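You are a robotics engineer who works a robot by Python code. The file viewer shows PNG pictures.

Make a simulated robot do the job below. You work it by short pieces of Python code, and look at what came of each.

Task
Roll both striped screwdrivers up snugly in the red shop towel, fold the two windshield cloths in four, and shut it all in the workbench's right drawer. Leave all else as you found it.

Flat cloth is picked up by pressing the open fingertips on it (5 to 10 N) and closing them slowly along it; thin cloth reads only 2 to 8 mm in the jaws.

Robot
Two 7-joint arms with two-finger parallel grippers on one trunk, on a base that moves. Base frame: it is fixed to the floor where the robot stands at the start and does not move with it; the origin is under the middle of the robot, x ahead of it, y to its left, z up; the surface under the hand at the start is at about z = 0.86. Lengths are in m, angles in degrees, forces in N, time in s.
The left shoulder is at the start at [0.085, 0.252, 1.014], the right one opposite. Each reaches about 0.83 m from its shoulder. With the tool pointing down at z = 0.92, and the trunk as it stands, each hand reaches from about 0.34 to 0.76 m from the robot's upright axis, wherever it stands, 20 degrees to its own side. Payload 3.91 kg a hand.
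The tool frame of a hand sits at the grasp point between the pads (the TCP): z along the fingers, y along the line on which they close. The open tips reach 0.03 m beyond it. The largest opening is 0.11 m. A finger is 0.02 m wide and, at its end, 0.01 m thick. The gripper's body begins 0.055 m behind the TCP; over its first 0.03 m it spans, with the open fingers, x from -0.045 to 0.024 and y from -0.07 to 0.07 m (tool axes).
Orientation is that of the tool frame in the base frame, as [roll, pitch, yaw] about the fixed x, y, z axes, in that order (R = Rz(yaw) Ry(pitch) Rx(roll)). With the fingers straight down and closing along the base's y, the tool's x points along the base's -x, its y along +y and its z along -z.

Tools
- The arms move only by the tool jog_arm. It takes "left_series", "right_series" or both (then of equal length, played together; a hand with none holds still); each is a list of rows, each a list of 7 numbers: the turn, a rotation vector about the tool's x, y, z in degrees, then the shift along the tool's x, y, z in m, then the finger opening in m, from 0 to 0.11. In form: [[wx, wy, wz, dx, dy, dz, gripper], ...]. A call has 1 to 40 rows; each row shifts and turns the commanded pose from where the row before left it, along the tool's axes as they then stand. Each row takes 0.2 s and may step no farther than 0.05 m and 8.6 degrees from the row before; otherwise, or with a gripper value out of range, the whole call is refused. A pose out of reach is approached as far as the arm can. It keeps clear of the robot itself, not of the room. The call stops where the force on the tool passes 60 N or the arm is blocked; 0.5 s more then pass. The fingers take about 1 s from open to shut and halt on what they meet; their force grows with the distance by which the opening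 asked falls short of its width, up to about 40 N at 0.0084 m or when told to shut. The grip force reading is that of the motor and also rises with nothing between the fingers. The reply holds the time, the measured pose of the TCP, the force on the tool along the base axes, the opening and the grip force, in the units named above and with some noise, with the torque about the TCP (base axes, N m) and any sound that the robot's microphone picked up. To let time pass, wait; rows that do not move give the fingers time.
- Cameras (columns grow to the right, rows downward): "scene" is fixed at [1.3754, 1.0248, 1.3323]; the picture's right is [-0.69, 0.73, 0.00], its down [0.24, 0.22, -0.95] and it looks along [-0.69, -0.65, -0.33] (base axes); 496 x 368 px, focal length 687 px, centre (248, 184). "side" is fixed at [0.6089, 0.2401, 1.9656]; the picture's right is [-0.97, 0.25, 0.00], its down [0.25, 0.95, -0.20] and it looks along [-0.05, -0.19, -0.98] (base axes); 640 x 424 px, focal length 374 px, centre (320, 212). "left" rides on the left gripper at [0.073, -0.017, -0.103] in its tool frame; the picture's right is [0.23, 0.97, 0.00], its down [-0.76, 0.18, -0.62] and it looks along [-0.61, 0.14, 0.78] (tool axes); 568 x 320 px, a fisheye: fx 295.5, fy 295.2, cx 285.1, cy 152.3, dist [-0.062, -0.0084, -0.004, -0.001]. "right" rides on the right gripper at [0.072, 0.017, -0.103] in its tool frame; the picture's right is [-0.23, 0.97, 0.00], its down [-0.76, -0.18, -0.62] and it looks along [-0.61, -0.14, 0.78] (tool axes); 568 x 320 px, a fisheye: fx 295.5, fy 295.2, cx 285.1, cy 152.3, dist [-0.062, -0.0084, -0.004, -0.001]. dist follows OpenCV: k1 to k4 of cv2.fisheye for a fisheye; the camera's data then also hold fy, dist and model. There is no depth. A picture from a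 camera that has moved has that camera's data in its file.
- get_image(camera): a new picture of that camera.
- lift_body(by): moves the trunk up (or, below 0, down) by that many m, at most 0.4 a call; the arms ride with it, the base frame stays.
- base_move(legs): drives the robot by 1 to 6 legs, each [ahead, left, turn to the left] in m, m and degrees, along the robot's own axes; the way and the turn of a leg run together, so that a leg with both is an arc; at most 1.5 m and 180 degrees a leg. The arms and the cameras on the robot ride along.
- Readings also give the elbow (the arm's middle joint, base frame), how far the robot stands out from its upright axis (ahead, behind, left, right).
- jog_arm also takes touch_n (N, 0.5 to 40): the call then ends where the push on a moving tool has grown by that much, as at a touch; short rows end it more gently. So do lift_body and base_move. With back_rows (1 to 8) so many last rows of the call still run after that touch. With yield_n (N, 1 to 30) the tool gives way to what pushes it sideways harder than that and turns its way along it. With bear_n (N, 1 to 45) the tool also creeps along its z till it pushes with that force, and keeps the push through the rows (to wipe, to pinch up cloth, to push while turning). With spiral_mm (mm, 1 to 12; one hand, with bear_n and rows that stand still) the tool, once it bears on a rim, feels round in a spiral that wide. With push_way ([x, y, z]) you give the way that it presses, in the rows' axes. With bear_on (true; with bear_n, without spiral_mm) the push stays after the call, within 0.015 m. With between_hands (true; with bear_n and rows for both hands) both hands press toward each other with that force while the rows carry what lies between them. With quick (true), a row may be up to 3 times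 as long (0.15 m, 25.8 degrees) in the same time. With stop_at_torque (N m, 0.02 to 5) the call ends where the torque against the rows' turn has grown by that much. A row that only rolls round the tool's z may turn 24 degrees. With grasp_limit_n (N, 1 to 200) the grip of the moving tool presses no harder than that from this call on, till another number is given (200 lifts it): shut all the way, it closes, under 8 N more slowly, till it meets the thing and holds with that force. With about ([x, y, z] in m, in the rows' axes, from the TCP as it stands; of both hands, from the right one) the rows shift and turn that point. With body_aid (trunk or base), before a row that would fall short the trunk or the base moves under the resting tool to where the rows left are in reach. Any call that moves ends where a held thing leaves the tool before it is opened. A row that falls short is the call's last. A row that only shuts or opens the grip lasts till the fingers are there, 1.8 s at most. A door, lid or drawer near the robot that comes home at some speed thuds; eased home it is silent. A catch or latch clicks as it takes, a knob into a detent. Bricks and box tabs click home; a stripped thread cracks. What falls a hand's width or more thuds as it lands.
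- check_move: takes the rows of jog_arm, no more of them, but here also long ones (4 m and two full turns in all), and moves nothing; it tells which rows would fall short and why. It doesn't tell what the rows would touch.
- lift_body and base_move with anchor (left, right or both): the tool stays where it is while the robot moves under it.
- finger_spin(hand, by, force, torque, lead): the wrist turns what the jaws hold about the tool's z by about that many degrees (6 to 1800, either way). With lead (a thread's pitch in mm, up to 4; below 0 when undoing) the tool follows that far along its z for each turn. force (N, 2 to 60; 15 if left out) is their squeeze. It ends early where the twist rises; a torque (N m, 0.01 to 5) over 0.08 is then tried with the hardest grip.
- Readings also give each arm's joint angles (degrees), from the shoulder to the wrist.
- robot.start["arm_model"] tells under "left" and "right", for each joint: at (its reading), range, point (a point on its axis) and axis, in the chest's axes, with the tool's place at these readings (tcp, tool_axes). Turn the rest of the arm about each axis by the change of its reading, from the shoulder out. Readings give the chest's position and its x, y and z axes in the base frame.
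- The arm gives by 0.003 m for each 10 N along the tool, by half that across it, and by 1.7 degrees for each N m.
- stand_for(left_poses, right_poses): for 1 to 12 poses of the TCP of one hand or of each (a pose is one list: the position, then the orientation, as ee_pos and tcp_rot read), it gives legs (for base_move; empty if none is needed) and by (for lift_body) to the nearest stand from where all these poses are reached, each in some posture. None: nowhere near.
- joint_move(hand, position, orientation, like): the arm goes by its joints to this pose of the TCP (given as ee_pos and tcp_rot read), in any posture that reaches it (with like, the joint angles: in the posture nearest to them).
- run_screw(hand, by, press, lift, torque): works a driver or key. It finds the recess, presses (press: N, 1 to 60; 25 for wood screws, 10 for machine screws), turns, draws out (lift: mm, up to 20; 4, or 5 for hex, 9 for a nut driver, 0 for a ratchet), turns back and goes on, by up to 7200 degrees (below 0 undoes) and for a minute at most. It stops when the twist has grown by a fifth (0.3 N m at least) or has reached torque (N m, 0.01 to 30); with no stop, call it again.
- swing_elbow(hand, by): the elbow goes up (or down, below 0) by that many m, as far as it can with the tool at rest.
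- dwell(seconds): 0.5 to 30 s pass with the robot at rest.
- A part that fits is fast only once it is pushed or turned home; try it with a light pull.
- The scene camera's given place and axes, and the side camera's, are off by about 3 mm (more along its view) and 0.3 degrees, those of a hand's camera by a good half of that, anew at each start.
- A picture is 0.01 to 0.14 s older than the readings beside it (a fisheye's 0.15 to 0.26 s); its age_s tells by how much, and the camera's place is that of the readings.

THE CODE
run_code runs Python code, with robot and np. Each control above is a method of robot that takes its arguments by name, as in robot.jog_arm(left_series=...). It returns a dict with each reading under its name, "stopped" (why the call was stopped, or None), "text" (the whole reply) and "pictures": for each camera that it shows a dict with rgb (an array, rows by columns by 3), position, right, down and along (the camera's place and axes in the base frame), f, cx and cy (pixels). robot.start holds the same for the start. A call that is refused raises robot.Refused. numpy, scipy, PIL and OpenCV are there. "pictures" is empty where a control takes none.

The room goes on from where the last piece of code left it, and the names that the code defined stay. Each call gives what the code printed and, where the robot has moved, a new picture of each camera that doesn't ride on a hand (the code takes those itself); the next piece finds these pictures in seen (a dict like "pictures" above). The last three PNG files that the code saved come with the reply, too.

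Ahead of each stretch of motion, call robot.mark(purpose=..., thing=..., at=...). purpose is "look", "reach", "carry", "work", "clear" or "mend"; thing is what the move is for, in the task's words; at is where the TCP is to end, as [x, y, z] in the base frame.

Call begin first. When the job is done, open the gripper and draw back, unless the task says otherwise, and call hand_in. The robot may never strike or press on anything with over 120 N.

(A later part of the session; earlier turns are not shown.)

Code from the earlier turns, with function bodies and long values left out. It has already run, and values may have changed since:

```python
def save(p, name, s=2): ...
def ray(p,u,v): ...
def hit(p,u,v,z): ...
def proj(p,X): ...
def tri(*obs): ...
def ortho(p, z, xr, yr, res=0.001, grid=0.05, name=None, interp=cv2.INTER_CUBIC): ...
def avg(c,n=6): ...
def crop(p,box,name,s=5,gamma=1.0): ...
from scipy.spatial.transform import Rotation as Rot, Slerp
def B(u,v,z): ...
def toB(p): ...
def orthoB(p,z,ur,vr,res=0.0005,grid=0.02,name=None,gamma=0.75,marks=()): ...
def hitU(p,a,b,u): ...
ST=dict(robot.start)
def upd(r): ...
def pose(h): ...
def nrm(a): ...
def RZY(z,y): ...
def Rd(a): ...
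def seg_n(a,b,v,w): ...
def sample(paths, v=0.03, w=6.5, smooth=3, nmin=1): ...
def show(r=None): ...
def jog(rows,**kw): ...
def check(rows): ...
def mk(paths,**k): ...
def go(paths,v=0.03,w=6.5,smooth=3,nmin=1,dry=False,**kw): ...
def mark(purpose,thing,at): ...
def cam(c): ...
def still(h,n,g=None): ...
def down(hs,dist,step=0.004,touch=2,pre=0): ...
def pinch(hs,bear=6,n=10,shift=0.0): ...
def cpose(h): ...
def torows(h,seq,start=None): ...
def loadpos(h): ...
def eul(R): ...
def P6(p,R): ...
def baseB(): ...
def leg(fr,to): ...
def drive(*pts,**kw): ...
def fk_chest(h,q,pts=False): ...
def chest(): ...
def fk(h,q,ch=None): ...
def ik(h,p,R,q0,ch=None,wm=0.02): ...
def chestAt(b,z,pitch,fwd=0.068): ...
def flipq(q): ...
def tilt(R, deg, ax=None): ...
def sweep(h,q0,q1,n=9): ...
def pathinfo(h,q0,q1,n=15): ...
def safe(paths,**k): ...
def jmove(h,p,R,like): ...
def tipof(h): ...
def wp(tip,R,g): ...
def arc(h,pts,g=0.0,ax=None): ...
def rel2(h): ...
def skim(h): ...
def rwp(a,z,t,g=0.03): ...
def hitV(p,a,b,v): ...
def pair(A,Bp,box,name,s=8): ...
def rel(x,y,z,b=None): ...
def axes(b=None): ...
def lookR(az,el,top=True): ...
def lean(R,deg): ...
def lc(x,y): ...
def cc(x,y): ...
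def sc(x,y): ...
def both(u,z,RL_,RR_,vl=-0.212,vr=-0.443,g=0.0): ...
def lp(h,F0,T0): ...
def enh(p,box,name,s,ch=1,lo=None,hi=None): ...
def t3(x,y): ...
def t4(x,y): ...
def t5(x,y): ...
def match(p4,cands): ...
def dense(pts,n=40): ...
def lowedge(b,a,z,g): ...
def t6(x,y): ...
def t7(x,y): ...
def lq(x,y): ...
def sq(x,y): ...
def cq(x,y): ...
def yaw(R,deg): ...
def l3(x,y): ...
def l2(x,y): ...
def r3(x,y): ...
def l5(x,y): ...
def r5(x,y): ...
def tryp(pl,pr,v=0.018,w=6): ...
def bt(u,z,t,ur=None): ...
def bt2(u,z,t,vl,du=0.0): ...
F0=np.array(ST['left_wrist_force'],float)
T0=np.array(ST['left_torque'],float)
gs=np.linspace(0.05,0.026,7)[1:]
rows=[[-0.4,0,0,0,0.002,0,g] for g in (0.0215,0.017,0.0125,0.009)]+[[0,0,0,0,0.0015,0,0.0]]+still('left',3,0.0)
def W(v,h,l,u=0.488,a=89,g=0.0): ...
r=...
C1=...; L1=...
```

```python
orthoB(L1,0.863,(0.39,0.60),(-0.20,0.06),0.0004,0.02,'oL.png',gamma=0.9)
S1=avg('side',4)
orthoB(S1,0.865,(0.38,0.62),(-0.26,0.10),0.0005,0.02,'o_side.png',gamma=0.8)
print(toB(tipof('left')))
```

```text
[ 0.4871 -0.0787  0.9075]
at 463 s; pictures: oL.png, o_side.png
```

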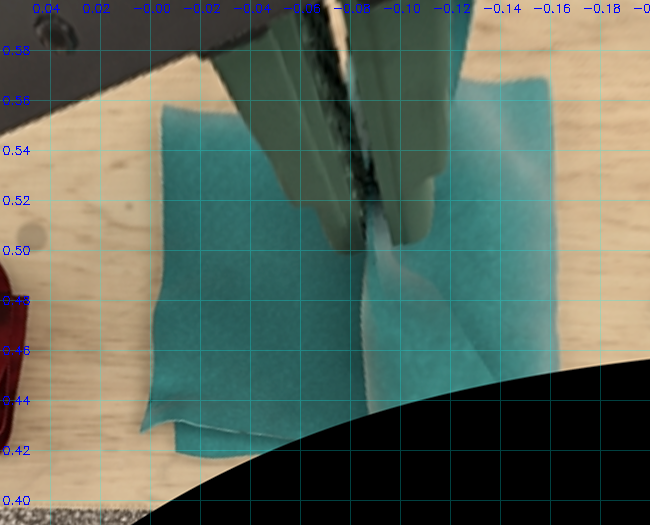

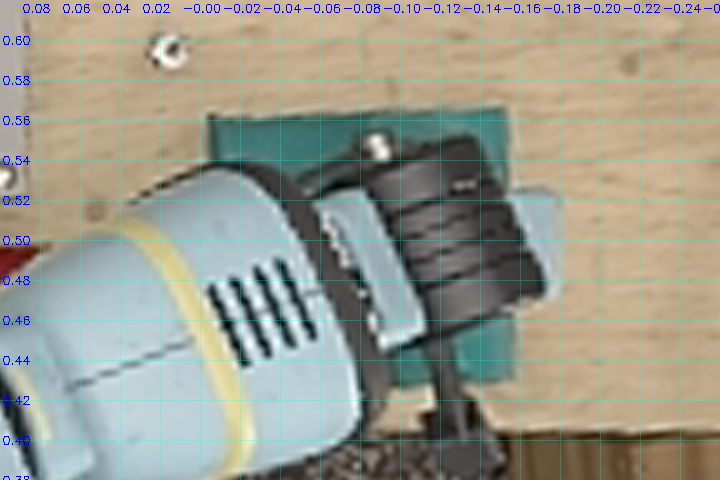

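```python
u_=0.485
r=safe({'left':[W(-0.062,0.028,-26,u_),W(-0.051,0.010,-26,u_)]},v=0.008,w=3)
if r:
    C1=avg('scene',2); crop(C1,(60,90,220,210),'c0.png',6,0.8)
    mark('clear','teal windshield cloth',B(u_,-0.02,0.90))
    r=safe({'left':[W(-0.047,0.012,-22,u_,g=0.014),W(-0.038,0.013,-12,u_,g=0.032),W(-0.022,0.011,-2,u_,g=0.064)]},v=0.006,w=3)
    L1=avg('left',4); save(L1,'L.png',2)
    C1=avg('scene',3); crop(C1,(60,90,220,210),'c.png',6,0.8)
```

```text
left B [ 0.4849 -0.0383  0.8982] z [-0.   -0.44 -0.9 ] y [ 0.02  0.9  -0.44] F [0.5 0.1 2.1] op 0.0053 gf 39.9 q [91.7, 57.5, -103.1, 117.4, 85.2, -48.8, 58.6]
right B [ 0.4805 -0.5103  0.9708] z [ 0.13 -0.   -0.99] y [0.99 0.   0.13] F [ 0.2  0.2 -0.2] op 0.0195 gf 0.1 q [123.6, 58.9, -125.2, 123.9, -100.2, 65.4, -27.5]
t 464.4 base B [ 0.0922 -0.2047] head -2.8 chest [ 0.1035 -0.2075  1.2317] stopped None
left B [ 0.4852 -0.0203  0.9011] z [-0.   -0.04 -1.  ] y [ 0.02  1.   -0.04] F [0.3 0.3 0.1] op 0.0647 gf 0.0 q [99.5, 48.2, -108.4, 118.3, 76.1, -70.2, 74.7]
right B [ 0.4806 -0.51    0.971 ] z [ 0.13 -0.   -0.99] y [0.99 0.   0.13] F [ 0.2  0.2 -0.1] op 0.0195 gf 0.0 q [123.7, 58.9, -125.1, 124.0, -100.2, 65.5, -27.5]
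t 467.2 base B [ 0.0922 -0.2047] head -2.8 chest [ 0.1038 -0.2075  1.2312] stopped None
at 467 s; pictures: scene, side, c0.png, L.png, c.png
```

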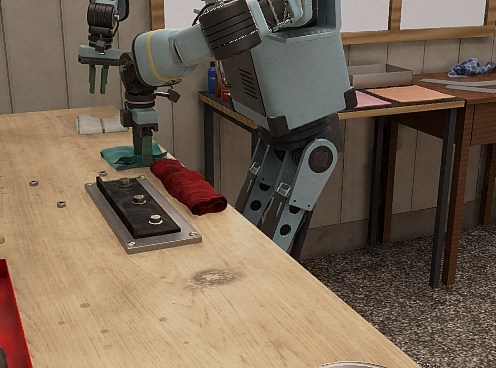

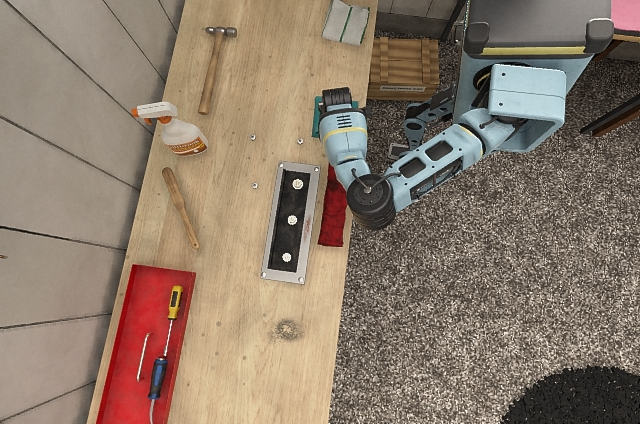

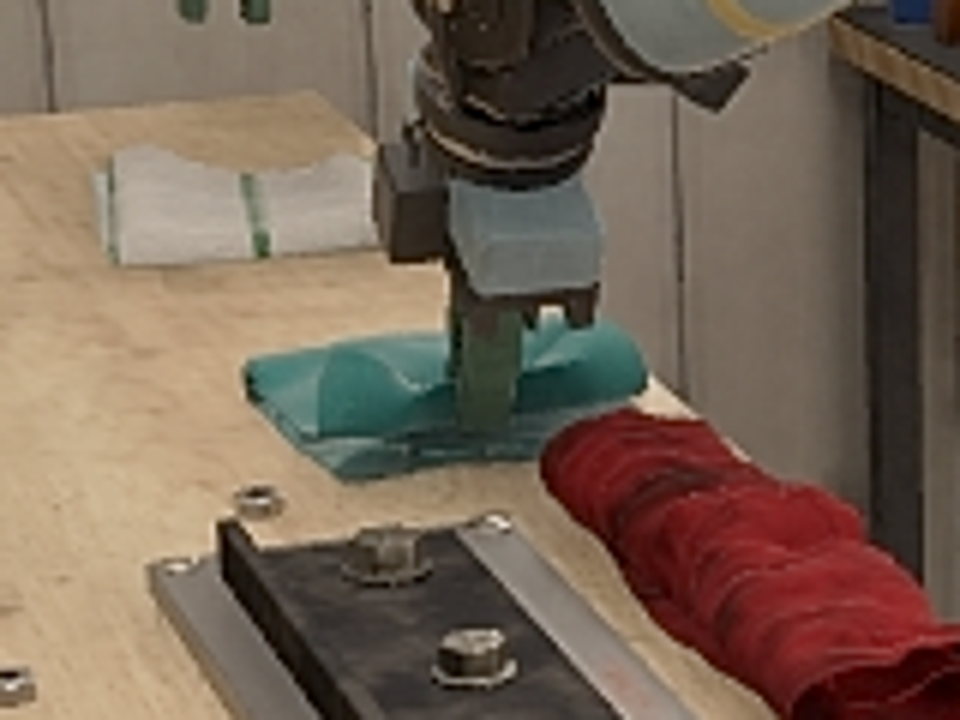

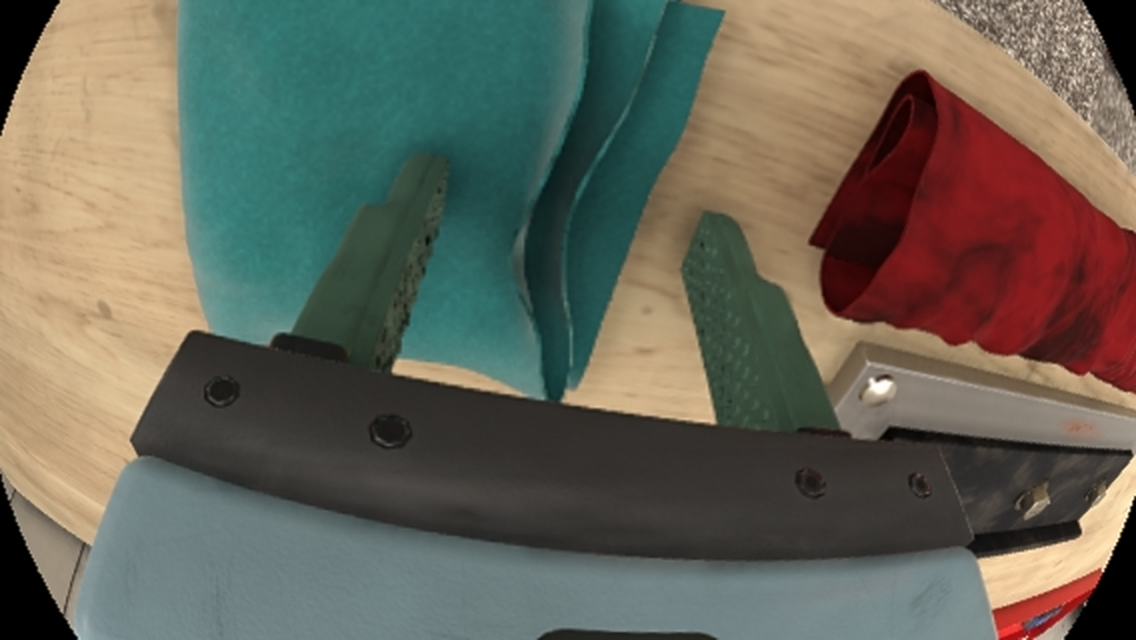

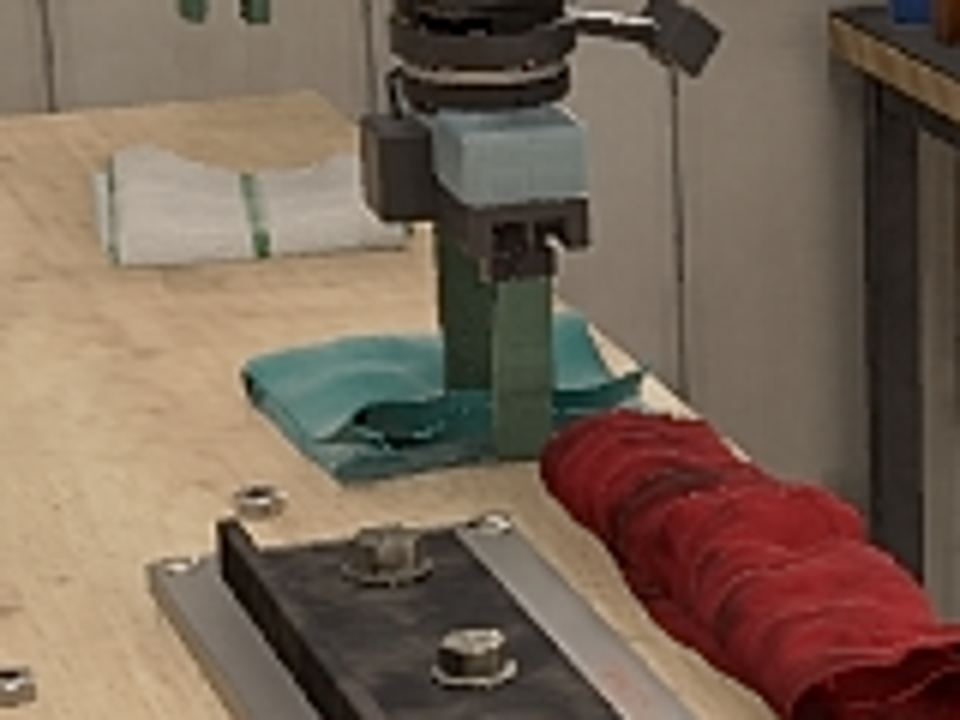

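```python
L1=avg('left',4)
orthoB(L1,0.868,(0.39,0.60),(-0.20,0.06),0.0004,0.02,'oL.png',gamma=0.9)
C1=avg('scene',6); enh(C1,(90,135,180,180),'c.png',12,lo=0,hi=200)
R1=avg('right',3)
S1=avg('side',4)
orthoB(S1,0.865,(0.38,0.62),(-0.26,0.10),0.0005,0.02,'o_side.png',gamma=0.8)
```

```text
at 467 s; pictures: oL.png, c.png, o_side.png
```

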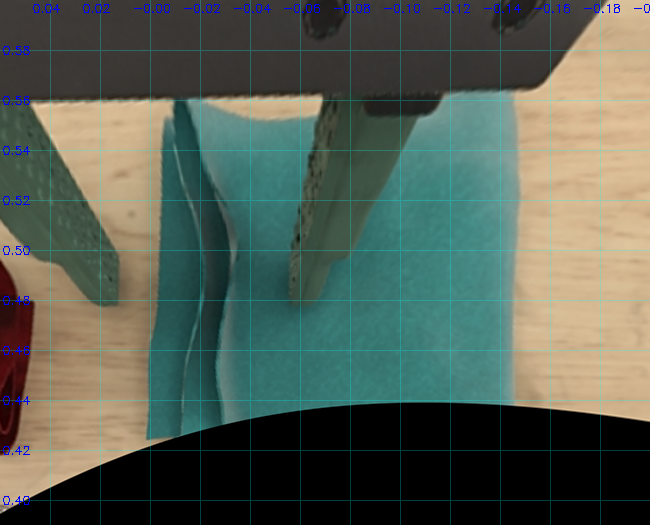

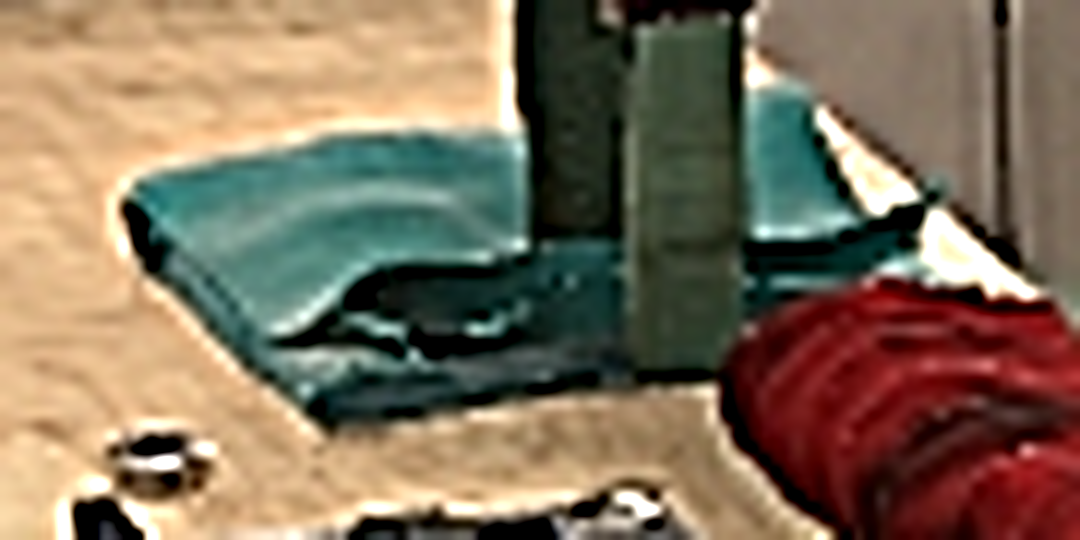

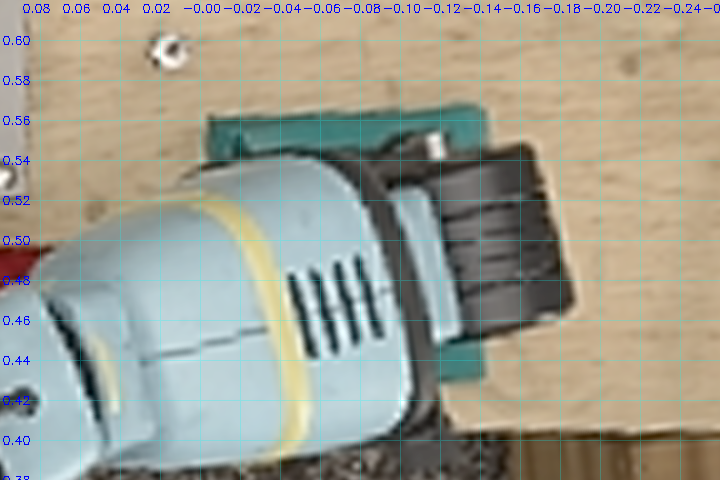

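```python
mark('work','teal windshield cloth',B(u_,-0.008,0.898))
r=safe({'left':[W(-0.018,0.008,0,u_,g=0.057),W(-0.009,0.0075,0,u_,g=0.040)]},v=0.003,w=3)
L1=avg('left',4); save(L1,'L.png',2)
orthoB(L1,0.868,(0.39,0.60),(-0.20,0.06),0.0004,0.02,'oL.png',gamma=0.9)
C1=avg('scene',3); crop(C1,(80,120,200,190),'c.png',8,0.8)
```

```text
left B [ 0.4857 -0.0095  0.8981] z [ 0. -0. -1.] y [ 0.02  1.   -0.  ] F [0.2 0.3 0.3] op 0.0419 gf 0.1 q [99.5, 48.8, -109.0, 118.4, 75.0, -71.5, 74.6]
right B [ 0.4806 -0.5101  0.971 ] z [ 0.13 -0.   -0.99] y [0.99 0.   0.13] F [ 0.2  0.1 -0.1] op 0.0195 gf 0.0 q [123.7, 58.9, -125.1, 124.0, -100.2, 65.5, -27.5]
t 469.0 base B [ 0.0922 -0.2047] head -2.8 chest [ 0.1038 -0.2076  1.2312] stopped None
at 469 s; pictures: scene, side, L.png, oL.png, c.png
```

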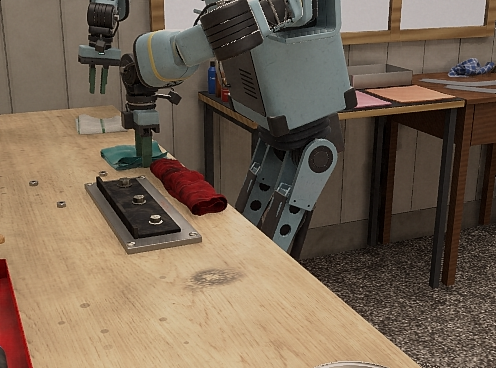

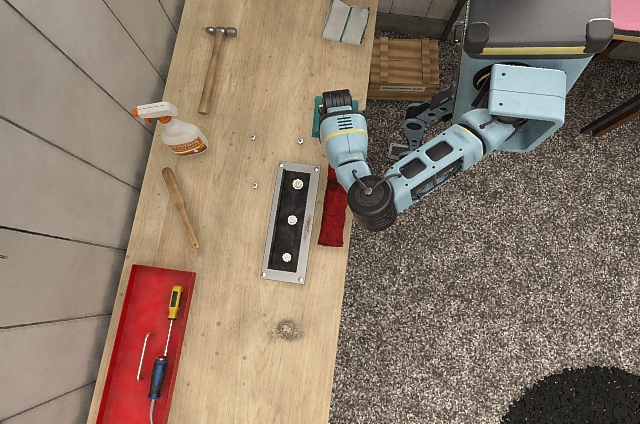

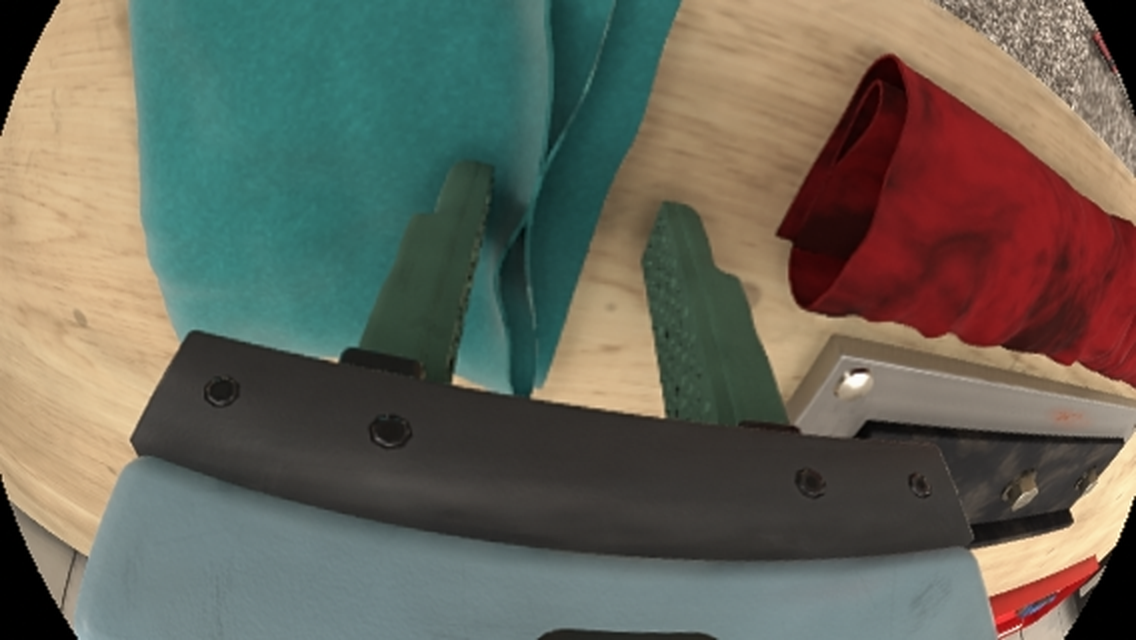

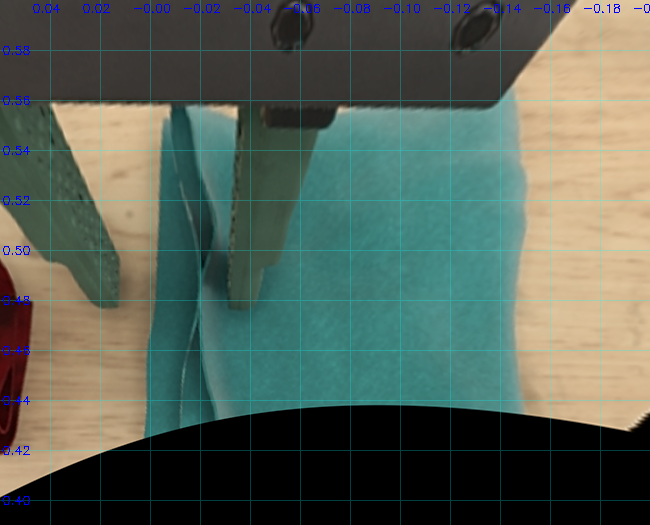

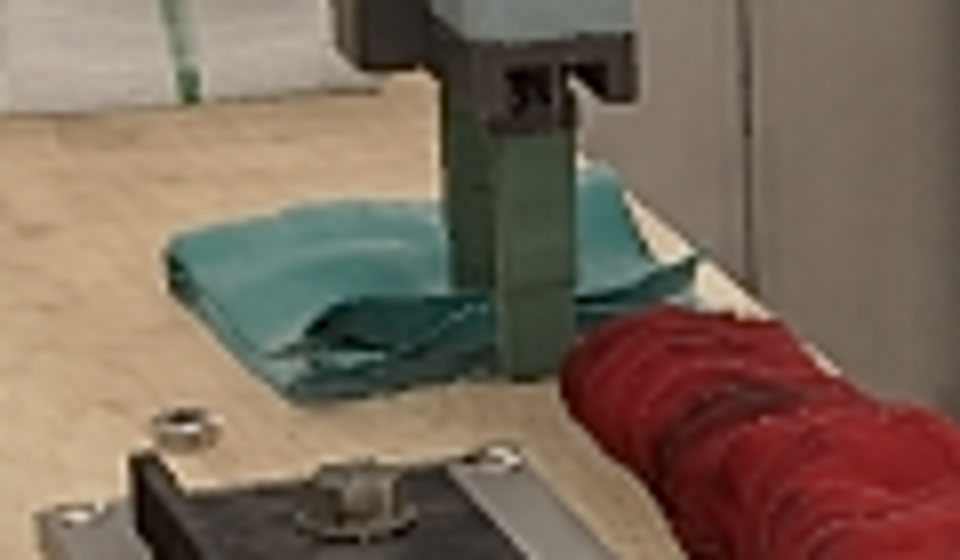

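```python
rows=still('left',2,0.040)+[[0,0,0,0,0.0023,0,g] for g in (0.0355,0.031,0.0265)]
r=jog({'left':rows},bear_n=2); show(r)
L1=avg('left',4); save(L1,'L.png',2)
orthoB(L1,0.868,(0.39,0.60),(-0.20,0.06),0.0004,0.02,'oL.png',gamma=0.9)
C1=avg('scene',3); crop(C1,(80,120,200,190),'c.png',8,0.8)
```

```text
left B [ 0.4852 -0.0027  0.8965] z [ 0. -0. -1.] y [ 0.02  1.   -0.  ] F [0.4 0.2 0.8] op 0.0264 gf 0.2 q [99.3, 50.0, -109.1, 118.5, 74.7, -71.2, 73.5]
right B [ 0.4805 -0.51    0.971 ] z [ 0.13 -0.   -0.99] y [0.99 0.   0.13] F [0.2 0.2 0. ] op 0.0195 gf 0.0 q [123.7, 58.9, -125.1, 124.0, -100.2, 65.5, -27.5]
t 470.3 base B [ 0.0922 -0.2047] head -2.8 chest [ 0.1038 -0.2075  1.2312] stopped None
at 470 s; pictures: scene, side, L.png, oL.png, c.png
```

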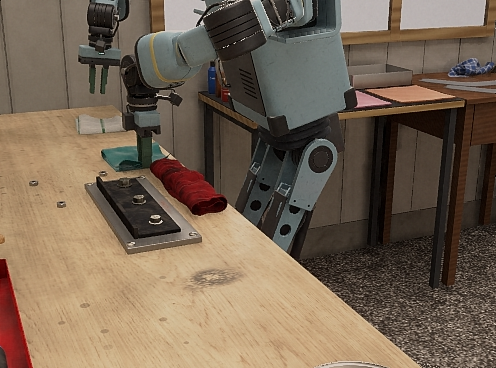

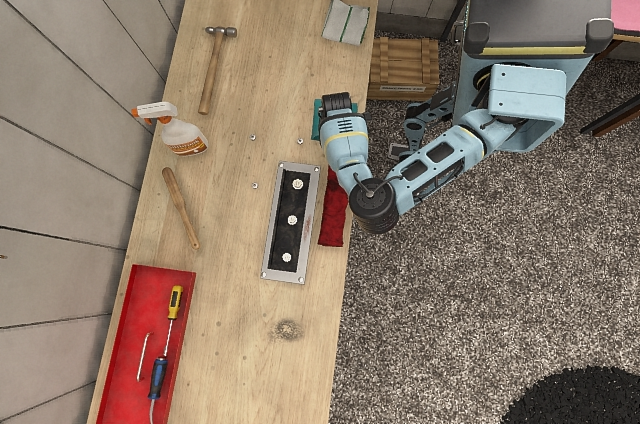

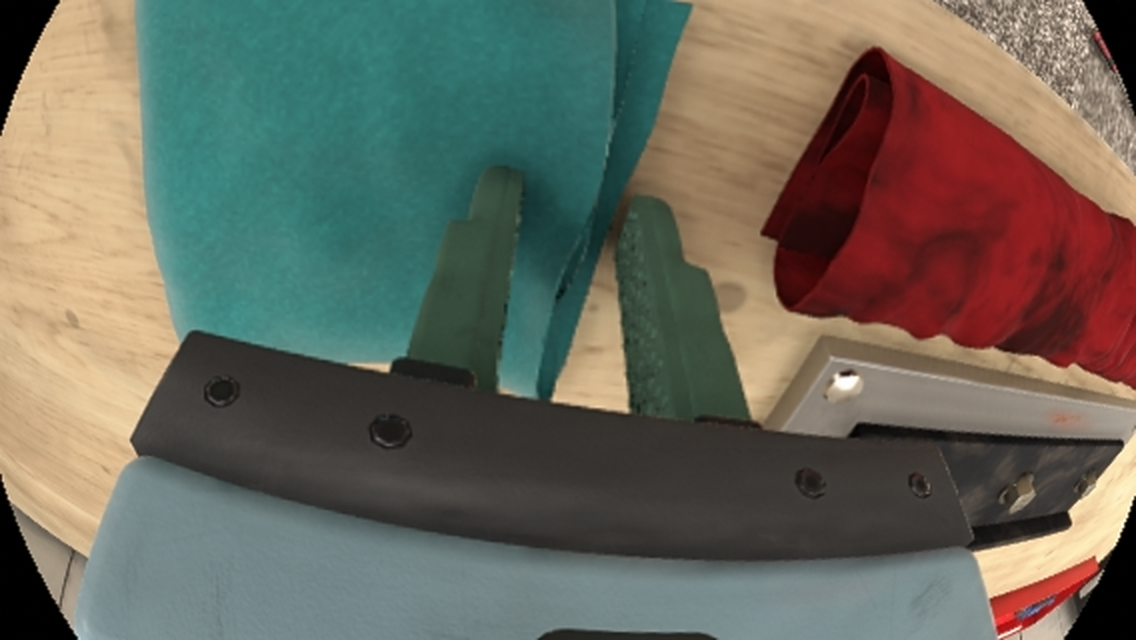

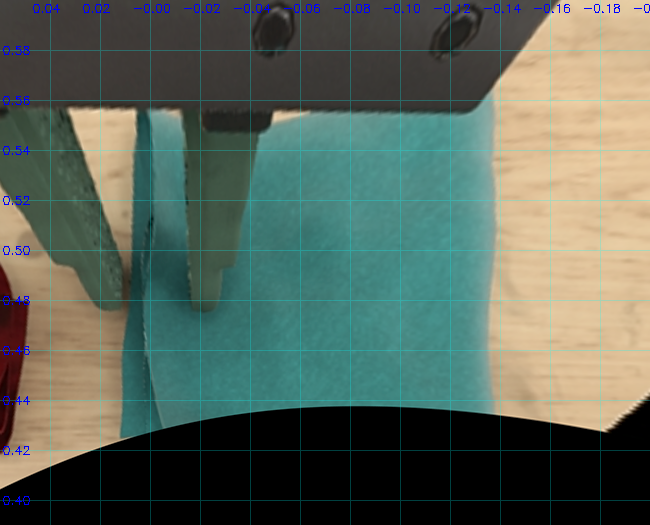

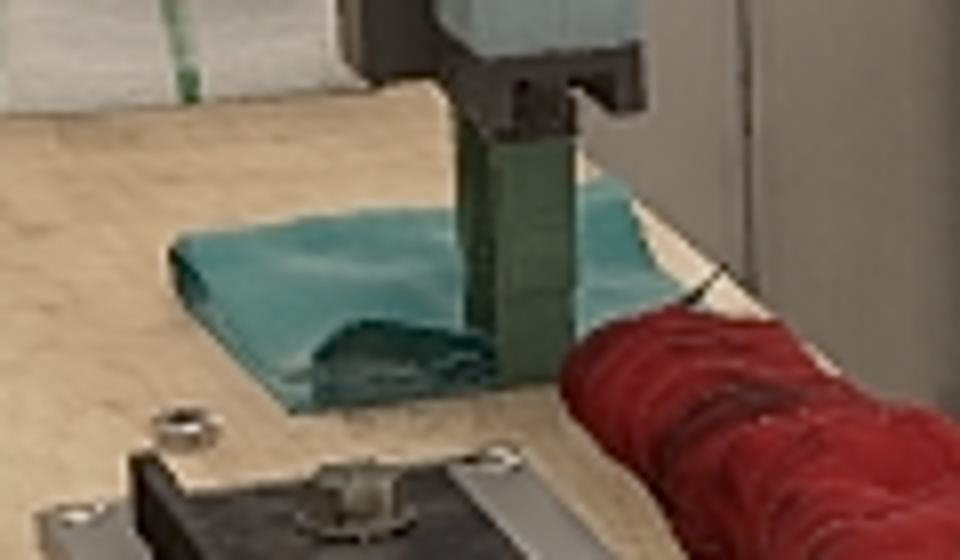

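```python
def standinfo(Ls,Rs):
    r=robot.stand_for(left_poses=[P6(*a) for a in Ls],right_poses=[P6(*a) for a in Rs])
    legs=r.get('legs'); b=baseB().copy()
    if legs:
        for l in legs:
            th=np.radians(l[2]); m=np.radians(b[2])+th/2; s=np.sinc(th/2/np.pi)
            b[:2]+=s*np.array([np.cos(m)*l[0]-np.sin(m)*l[1],np.sin(m)*l[0]+np.cos(m)*l[1]]); b[2]+=l[2]
    print(r['text'][:200].replace('\n',' | '),'-> base',b.round(3))
Ls=[(B(0.456,0.19,0.897),Rd(0)),(B(0.25,0.03,0.785),Rd(0)),(B(0.378,-0.065,0.885),tilt(Rd(0),-45)),(B(0.245,-0.16,0.785),tilt(Rd(0),-25))]
Rs0=[(B(0.378,-0.415,0.885),tilt(Rd(0),-45)),(B(0.245,-0.37,0.785),tilt(Rd(0),-25))]
for t,y in ((-60,0),(-45,0),(-65,20),(-70,35)):
    Rh=yaw(tilt(Rd(0),t),y)
    print(t,y,toB(Rh.apply([0,0,1])).round(2))
    standinfo(Ls,Rs0+[(B(0.385,-0.135,0.795),Rh),(B(0.09,-0.135,0.795),Rh)])
```

```text
-60 0 [ 0.87  0.   -0.5 ]
legs: [[-0.3, 0.15, 0.0], [0.0, 0.0, -15.0]] | by: -0.1 -> base [ -0.2    -0.04  -17.753]
-45 0 [ 0.71  0.   -0.71]
legs: [[-0.3, 0.225, 0.0], [0.0, 0.0, -15.0]] | by: -0.1 -> base [ -0.197   0.034 -17.753]
-65 20 [ 0.85  0.31 -0.42]
legs: [[-0.15, 0.225, 0.0], [0.0, 0.0, -15.0]] | by: 0.0 -> base [ -0.047   0.027 -17.753]
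-70 35 [ 0.77  0.54 -0.34]
legs: [[-0.225, 0.225, 0.0]] | by: -0.1 -> base [-0.122  0.031 -2.753]
at 470 s; pictures: scene, side
```

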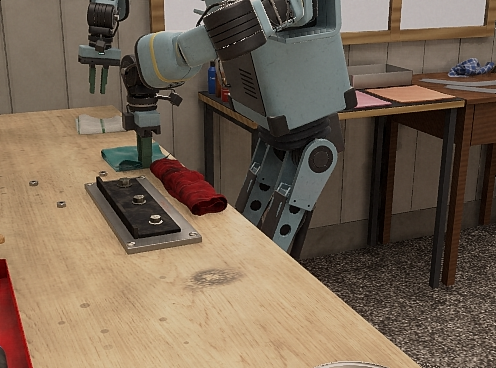

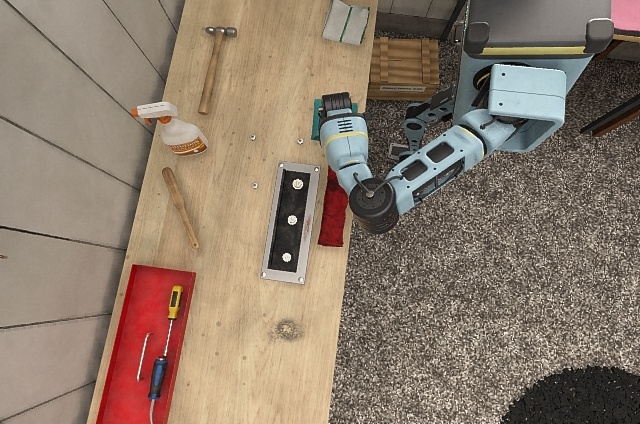

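```python
mark('clear','teal windshield cloth',B(0.47,0.0,0.975))
r=safe({'left':[(B(0.485,-0.003,0.925),Rd(89),0.03),(B(0.475,0.0,0.975),Rd(75),0.045)]},v=[0.012,0.025])
if r:
    L1=avg('left',3); save(L1,'L0.png',2)
    mark('reach',"workbench's right drawer",B(0.12,-0.36,0.97))
    r=drive((-0.19,0.02,-15))
    L1=avg('left',4); save(L1,'L.png',2); R1=avg('right',4); save(R1,'R.png',2)
```

```text
left B [ 0.475  -0.0001  0.9741] z [ 0.  0. -1.] y [0.26 0.96 0.  ] F [0.4 0.5 0.2] op 0.0455 gf 0.1 q [107.1, 53.7, -104.1, 125.4, 83.5, -79.1, 59.7]
right B [ 0.4806 -0.5101  0.9709] z [ 0.13 -0.   -0.99] y [0.99 0.   0.13] F [0.2 0.2 0. ] op 0.0195 gf 0.1 q [123.7, 58.9, -125.1, 124.0, -100.2, 65.5, -27.5]
t 472.3 base B [ 0.0922 -0.2047] head -2.8 chest [ 0.1039 -0.2076  1.2312] stopped None
legs [[ -0.314   0.179 -12.247]]
left B [0.2257 0.1354 0.9741] z [-0. -0. -1.] y [ 0.46  0.89 -0.  ] F [0.1 0.4 0.2] op 0.0455 gf 0.0 q [107.1, 53.6, -104.1, 125.3, 83.5, -79.0, 59.8]
right B [ 0.1222 -0.364   0.9711] z [ 0.13 -0.03 -0.99] y [ 0.97 -0.21  0.13] F [ 0.3  0.  -0.1] op 0.0195 gf 0.2 q [123.7, 58.9, -125.1, 124.0, -100.2, 65.5, -27.5]
t 475.0 base B [-0.1935  0.0174] head -15.3 chest [-0.1816  0.0123  1.2315] stopped None
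at 475 s; pictures: scene, side, L0.png, L.png, R.png
```

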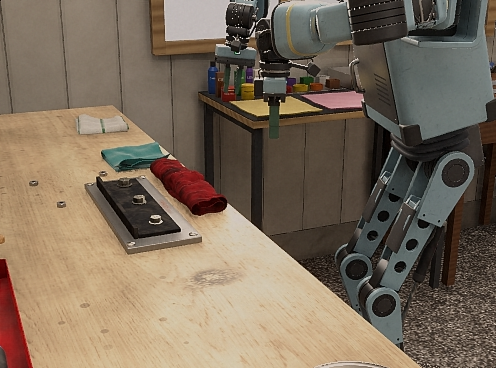

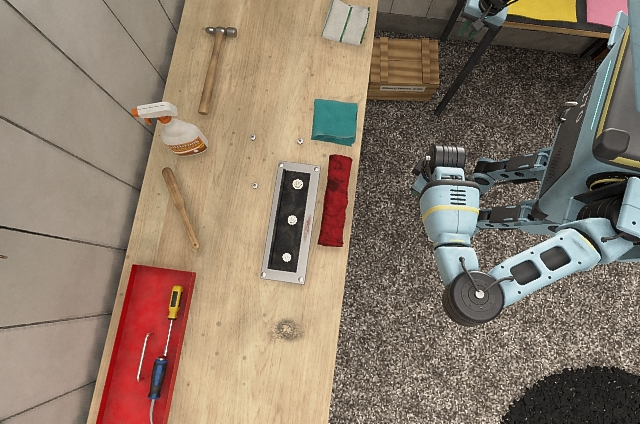

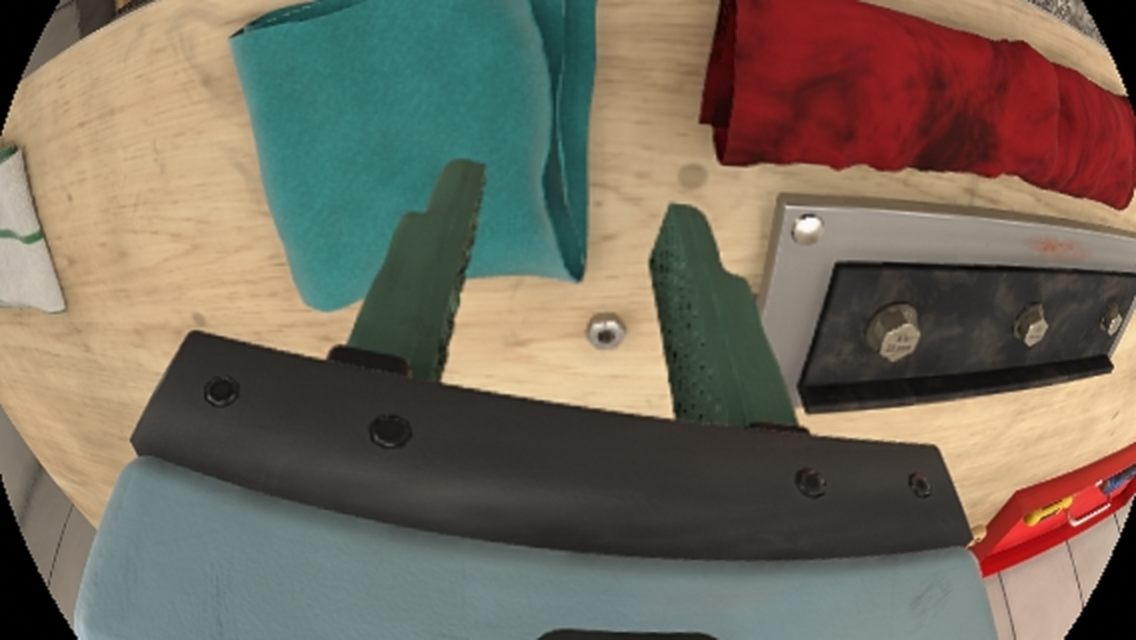

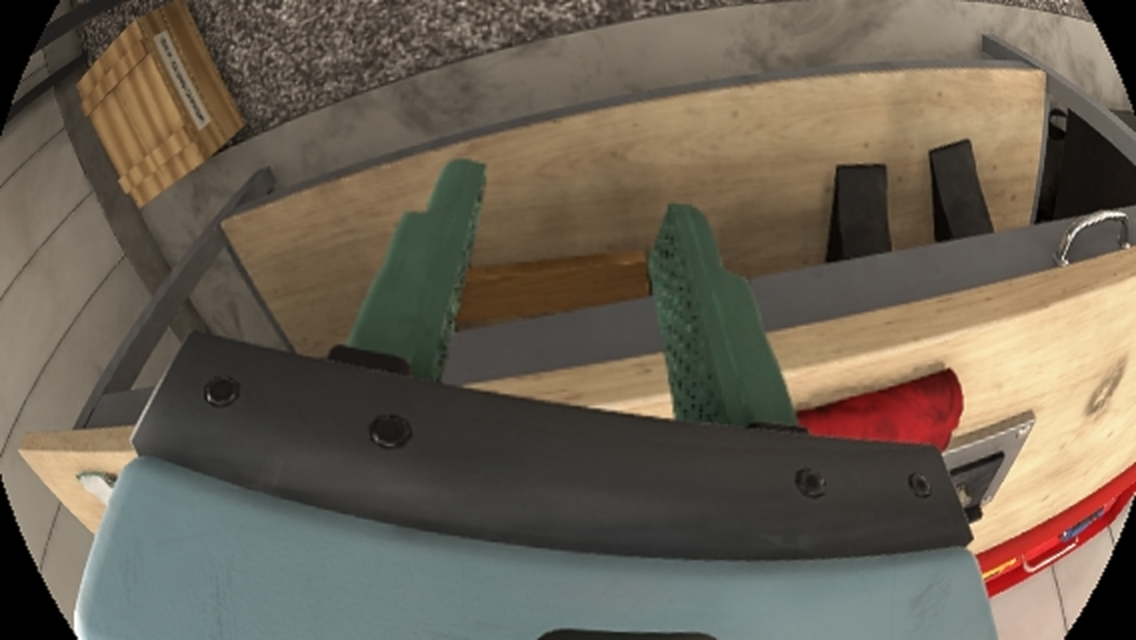

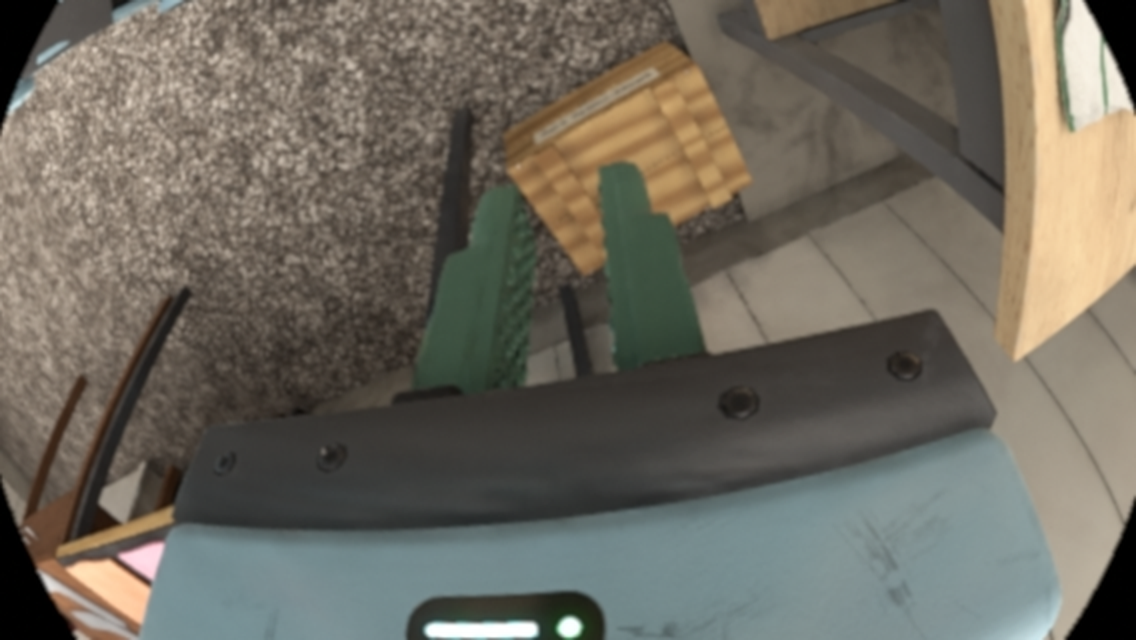

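```python
L_a=L1
Rh=yaw(tilt(Rd(0),-60),12)
pre=B(0.285,-0.16,0.85)
paths={'right':[(B(0.21,-0.26,0.90),yaw(tilt(Rd(0),-38),0),0.04),(pre,Rh,0.05)],
       'left':[(B(0.34,0.165,0.975),Rd(30),0.06),(B(0.452,0.19,0.965),Rd(-1),0.076)]}
mark('reach',"workbench's right drawer",B(0.385,-0.135,0.795))
r=safe(paths,v=0.028)
if r:
    L1=avg('left',4); save(L1,'L.png',2); R1=avg('right',4); save(R1,'R.png',2)
```

```text
NOT RUN: right hand would fall short: row 9, 10, 11, 12, 13 (row 9: joint 5 at its end (1 is at the shoulder); short by 0.015 m and 3.0 degrees; another posture of the arm reaches the last pose; with body_aid the robot looks for a place from which the rows are in reach)
at 475 s; pictures: scene, side
```

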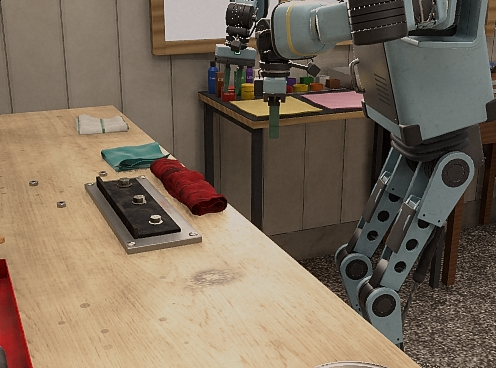

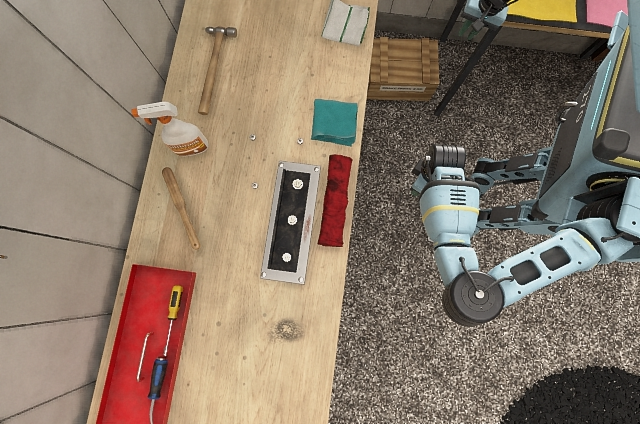

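```python
qR=np.array(ST['right_joint angles'],float)
def chain(h,poses,q0,n=4,pr=True):
    q=np.array(q0,float); out=[]
    p0,Rm,_=fk(h,q); R0=Rot.from_matrix(Rm)
    for p,R in poses:
        sl=Slerp([0,1],Rot.concatenate([R0,R]))
        for s in np.linspace(0,1,n+1)[1:]:
            q,e,m,el=ik(h,p0+(p-p0)*s,sl(s),q)
        out.append((q,e,m)); p0,R0=p,R
        if pr: print('   ',toB(p).round(3),q.round(0),'err %.4f margin %.0f'%(e,m),'elbow',toB(el).round(2))
    return out
for t,y in ((-60,12),(-45,0),(-45,15),(-50,-10),(-75,10),(-90,10)):
    Rh=yaw(tilt(Rd(0),t),y); print(t,y)
    chain('right',[(B(0.285,-0.16,0.85),Rh),(B(0.385,-0.135,0.795),Rh),(B(0.09,-0.135,0.795),Rh),(B(0.378,-0.415,0.885),tilt(Rd(0),-45)),(B(0.245,-0.37,0.785),tilt(Rd(0),-25))],qR)
```

```text
-60 12
    [ 0.285 -0.16   0.85 ] [  14.  -23.   -1.  101. -164.   48. -134.] err 0.0028 margin 0 elbow [-0.17 -0.12  0.92]
    [ 0.385 -0.135  0.795] [  33.  -23.    3.   66. -164.   31. -135.] err 0.0018 margin 0 elbow [-0.08 -0.14  0.94]
    [ 0.09  -0.135  0.795] [ -21.  -12.  -12.  119. -158.   33. -135.] err 0.0000 margin 6 elbow [-0.37 -0.12  0.95]
    [ 0.378 -0.415  0.885] [  67.   38.  -62.   75. -136.   42.  -66.] err 0.0000 margin 28 elbow [-0.06 -0.47  1.06]
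    [ 0.245 -0.37   0.785] [  75.   46.  -94.   90. -132.   46.  -44.] err 0.0000 margin 32 elbow [-0.08 -0.5   1.1 ]
-45 0
    [ 0.285 -0.16   0.85 ] [  92.   21. -117.  100. -162.   59.   10.] err 0.0000 margin 2 elbow [ 0.05 -0.41  1.14]
    [ 0.385 -0.135  0.795] [  86.    4. -118.   65. -155.   41.    3.] err 0.0000 margin 9 elbow [ 0.07 -0.32  1.1 ]
    [ 0.09  -0.135  0.795] [  97.   -1. -147.  121. -164.   84.   52.] err 0.0091 margin 0 elbow [ 0.09 -0.3   1.15]
    [ 0.378 -0.415  0.885] [  82.   41.  -89.   75. -131.   32.  -51.] err 0.0000 margin 33 elbow [-0.04 -0.49  1.12]
    [ 0.245 -0.37   0.785] [  75.   46.  -94.   90. -132.   46.  -44.] err 0.0000 margin 32 elbow [-0.08 -0.5   1.1 ]
-45 15
    [ 0.285 -0.16   0.85 ] [  68.   30.  -85.  101. -161.   52.  -33.] err 0.0000 margin 3 elbow [-0.03 -0.43  1.04]
    [ 0.385 -0.135  0.795] [  76.   11.  -98.   65. -153.   33.  -31.] err 0.0000 margin 11 elbow [ 0.04 -0.35  1.06]
    [ 0.09  -0.135  0.795] [ -18.  -23.   -5.  122. -164.   55. -142.] err 0.0056 margin 0 elbow [-0.33 -0.07  0.95]
    [ 0.378 -0.415  0.885] [  79.   41.  -84.   75. -132.   34.  -54.] err 0.0000 margin 32 elbow [-0.04 -0.49  1.11]
    [ 0.245 -0.37   0.785] [  75.   46.  -94.   90. -132.   46.  -44.] err 0.0000 margin 32 elbow [-0.08 -0.5   1.1 ]
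-50 -10
    [ 0.285 -0.16   0.85 ] [  98.   12. -129.   99. -163.   67.   31.] err 0.0000 margin 1 elbow [ 0.07 -0.36  1.17]
    [ 0.385 -0.135  0.795] [  88.   -1. -126.   63. -158.   49.   21.] err 0.0000 margin 6 elbow [ 0.08 -0.29  1.11]
    [ 0.09  -0.135  0.795] [  92.   -3. -147.  119. -164.   94.   59.] err 0.0051 margin 0 elbow [ 0.09 -0.29  1.13]
    [ 0.378 -0.415  0.885] [  82.   41.  -89.   75. -131.   32.  -51.] err 0.0000 margin 33 elbow [-0.04 -0.49  1.12]
    [ 0.245 -0.37   0.785] [  75.   46.  -94.   90. -132.   46.  -44.] err 0.0000 margin 32 elbow [-0.08 -0.5   1.1 ]
-75 10
    [ 0.285 -0.16   0.85 ] [  11.  -12.  -11.   97. -155.   26. -129.] err 0.0000 margin 9 elbow [-0.2  -0.17  0.9 ]
    [ 0.385 -0.135  0.795] [  32.  -12.  -16.   61. -142.    8. -136.] err 0.0000 margin 11 elbow [-0.09 -0.19  0.92]
    [ 0.09  -0.135  0.795] [ -18.    2.  -20.  111. -138.    6. -143.] err 0.0000 margin 25 elbow [-0.38 -0.2   0.93]
    [ 0.378 -0.415  0.885] [  63.   36.  -54.   75. -138.   45.  -71.] err 0.0001 margin 26 elbow [-0.06 -0.46  1.05]
    [ 0.245 -0.37   0.785] [  75.   46.  -94.   90. -132.   46.  -44.] err 0.0000 margin 32 elbow [-0.08 -0.5   1.1 ]
-90 10
    [ 0.285 -0.16   0.85 ] [  16.    5.  -28.   89. -128.   -4. -137.] err 0.0000 margin 28 elbow [-0.2  -0.26  0.89]
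    [ 0.385 -0.135  0.795] [  53.    5.  -80.   47.  -92.  -38. -125.] err 0.0000 margin 28 elbow [-0.03 -0.29  0.97]
    [ 0.09  -0.135  0.795] [  27.   35.  -87.  100.  -90.  -59. -153.] err 0.0000 margin 19 elbow [-0.21 -0.41  0.94]
    [ 0.378 -0.415  0.885] [ 112.   27. -147.   75.   18.  -11. -158.] err 0.0000 margin 0 elbow [ 0.03 -0.45  1.24]
    [ 0.245 -0.37   0.785] [ 106.   31. -147.   92.   32.  -24. -172.] err 0.0035 margin 0 elbow [ 0.01 -0.47  1.21]
at 475 s; pictures: none, as the robot has not moved
```

```python
for t,y in ((-60,10),(-55,0),(-65,0)):
    Rh=yaw(tilt(Rd(180),t),y); print(t,y)
    q1,e,m,el=ik('right',B(0.285,-0.16,0.85),Rh,np.array([75,35,-90,100,10,-50,-20.]))
    print('  start',q1.round(0),round(e,4),round(m),'path',np.round(pathinfo('right',qR,q1),3))
    chain('right',[(B(0.385,-0.135,0.795),Rh),(B(0.09,-0.135,0.795),Rh),(B(0.378,-0.415,0.885),tilt(Rd(180),-45)),(B(0.245,-0.37,0.785),tilt(Rd(180),-25))],q1)
    for s in np.linspace(0,1,7):
        p,Rm,o=fk('right',qR+(q1-qR)*s); print('      ',toB(p).round(3),toB(Rm[:,2]).round(2))
```

```text
-60 10
  start [ 53.  29. -75. 101.  -9. -48. -24.] 0.0 43 path [ 0.158  0.     0.503 81.562  0.85   0.991]
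    [ 0.385 -0.135  0.795] [ 58.  12. -75.  67. -10. -31. -23.] err 0.0000 margin 35 elbow [-0.02 -0.33  0.99]
    [ 0.09  -0.135  0.795] [ 12.  34. -61. 119. -37. -46. -28.] err 0.0000 margin 25 elbow [-0.27 -0.39  0.93]
    [ 0.378 -0.415  0.885] [ 60.  34. -49.  75.  41. -46. -74.] err 0.0000 margin 57 elbow [-0.06 -0.45  1.04]
    [ 0.245 -0.37   0.785] [ 56.  44. -66.  90.  42. -56. -57.] err 0.0000 margin 54 elbow [-0.11 -0.49  1.04]
       [ 0.122 -0.363  0.971] [ 0.13 -0.03 -0.99]
       [ 0.14  -0.254  0.956] [ 0.12  0.41 -0.9 ]
       [ 0.168 -0.162  0.97 ] [ 0.2   0.74 -0.65]
       [ 0.213 -0.109  0.992] [ 0.4   0.85 -0.34]
       [ 0.265 -0.102  0.99 ] [ 0.66  0.73 -0.16]
       [ 0.299 -0.127  0.942] [ 0.87  0.45 -0.22]
       [ 0.285 -0.16   0.85 ] [ 0.85  0.15 -0.5 ]
-55 0
  start [ 51.  24. -71. 101.  -7. -61. -24.] 0.0 43 path [ 0.183  0.     0.56  85.229  0.85   0.977]
    [ 0.385 -0.135  0.795] [ 60.   9. -78.  66.  -6. -44. -18.] err 0.0000 margin 32 elbow [-0.   -0.32  1.  ]
    [ 0.09  -0.135  0.795] [  9.  27. -58. 119. -36. -58. -31.] err 0.0000 margin 25 elbow [-0.28 -0.36  0.92]
    [ 0.378 -0.415  0.885] [ 58.  33. -45.  75.  40. -48. -76.] err 0.0000 margin 56 elbow [-0.06 -0.45  1.03]
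    [ 0.245 -0.37   0.785] [ 56.  44. -66.  90.  42. -56. -57.] err 0.0000 margin 54 elbow [-0.11 -0.49  1.04]
       [ 0.122 -0.363  0.971] [ 0.13 -0.03 -0.99]
       [ 0.146 -0.242  0.96 ] [ 0.14  0.44 -0.89]
       [ 0.18  -0.144  0.984] [ 0.24  0.77 -0.59]
       [ 0.23  -0.092  1.014] [ 0.47  0.85 -0.25]
       [ 0.286 -0.094  1.012] [ 0.75  0.65 -0.08]
       [ 0.315 -0.128  0.954] [ 0.93  0.31 -0.21]
       [ 0.285 -0.16   0.85 ] [ 0.82  0.   -0.57]
-65 0
  start [ 48.  25. -73. 100. -23. -56. -15.] 0.0 44 path [ 0.166  0.     0.525 86.17   0.85   0.967]
    [ 0.385 -0.135  0.795] [ 57.   8. -78.  65. -26. -41.  -4.] err 0.0000 margin 31 elbow [-0.01 -0.31  0.98]
    [ 0.09  -0.135  0.795] [  7.  28. -59. 115. -53. -51. -18.] err 0.0000 margin 29 elbow [-0.29 -0.36  0.92]
    [ 0.378 -0.415  0.885] [ 60.  34. -48.  75.  41. -47. -74.] err 0.0000 margin 57 elbow [-0.06 -0.45  1.03]
    [ 0.245 -0.37   0.785] [ 56.  44. -66.  90.  42. -56. -57.] err 0.0000 margin 54 elbow [-0.11 -0.49  1.04]
       [ 0.122 -0.363  0.971] [ 0.13 -0.03 -0.99]
       [ 0.146 -0.249  0.953] [ 0.15  0.41 -0.9 ]
       [ 0.176 -0.152  0.966] [ 0.24  0.74 -0.63]
       [ 0.22  -0.095  0.99 ] [ 0.43  0.85 -0.3 ]
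       [ 0.27  -0.087  0.992] [ 0.71  0.7  -0.08]
       [ 0.303 -0.118  0.945] [ 0.92  0.37 -0.13]
       [ 0.285 -0.16   0.85 ] [ 0.91  0.   -0.42]
at 475 s; pictures: none, as the robot has not moved
```

```python
Rh=yaw(tilt(Rd(180),-60),8); pre=B(0.285,-0.15,0.85)
q1,e,m,el=ik('right',pre,Rh,np.array([53,29,-75,101,-9,-48,-24.])); print(q1.round(0),e,m)
mark('reach',"workbench's right drawer",B(0.385,-0.135,0.795))
r=jmove('right',pre,Rh,q1)
R1=avg('right',4); save(R1,'R.png',2)
```

```text
[ 46.  25. -67. 101. -10. -50. -31.] 3.286701740471286e-06 43.050652438067814
left B [0.2259 0.1351 0.974 ] z [-0. -0. -1.] y [ 0.46  0.89 -0.  ] F [0.4 0.4 0.3] op 0.0455 gf 0.0 q [107.1, 53.6, -104.1, 125.3, 83.5, -79.1, 59.8]
right B [ 0.2851 -0.1497  0.8499] z [ 0.86  0.12 -0.5 ] y [-0.5  -0.07 -0.86] F [ 0.4 -0.1  0.4] op 0.0195 gf 0.1 q [45.3, 24.7, -65.8, 101.1, -9.6, -49.7, -32.5]
t 478.6 base B [-0.1937  0.0177] head -15.3 chest [-0.1813  0.0115  1.2314] stopped None
at 479 s; pictures: scene, side, R.png
```

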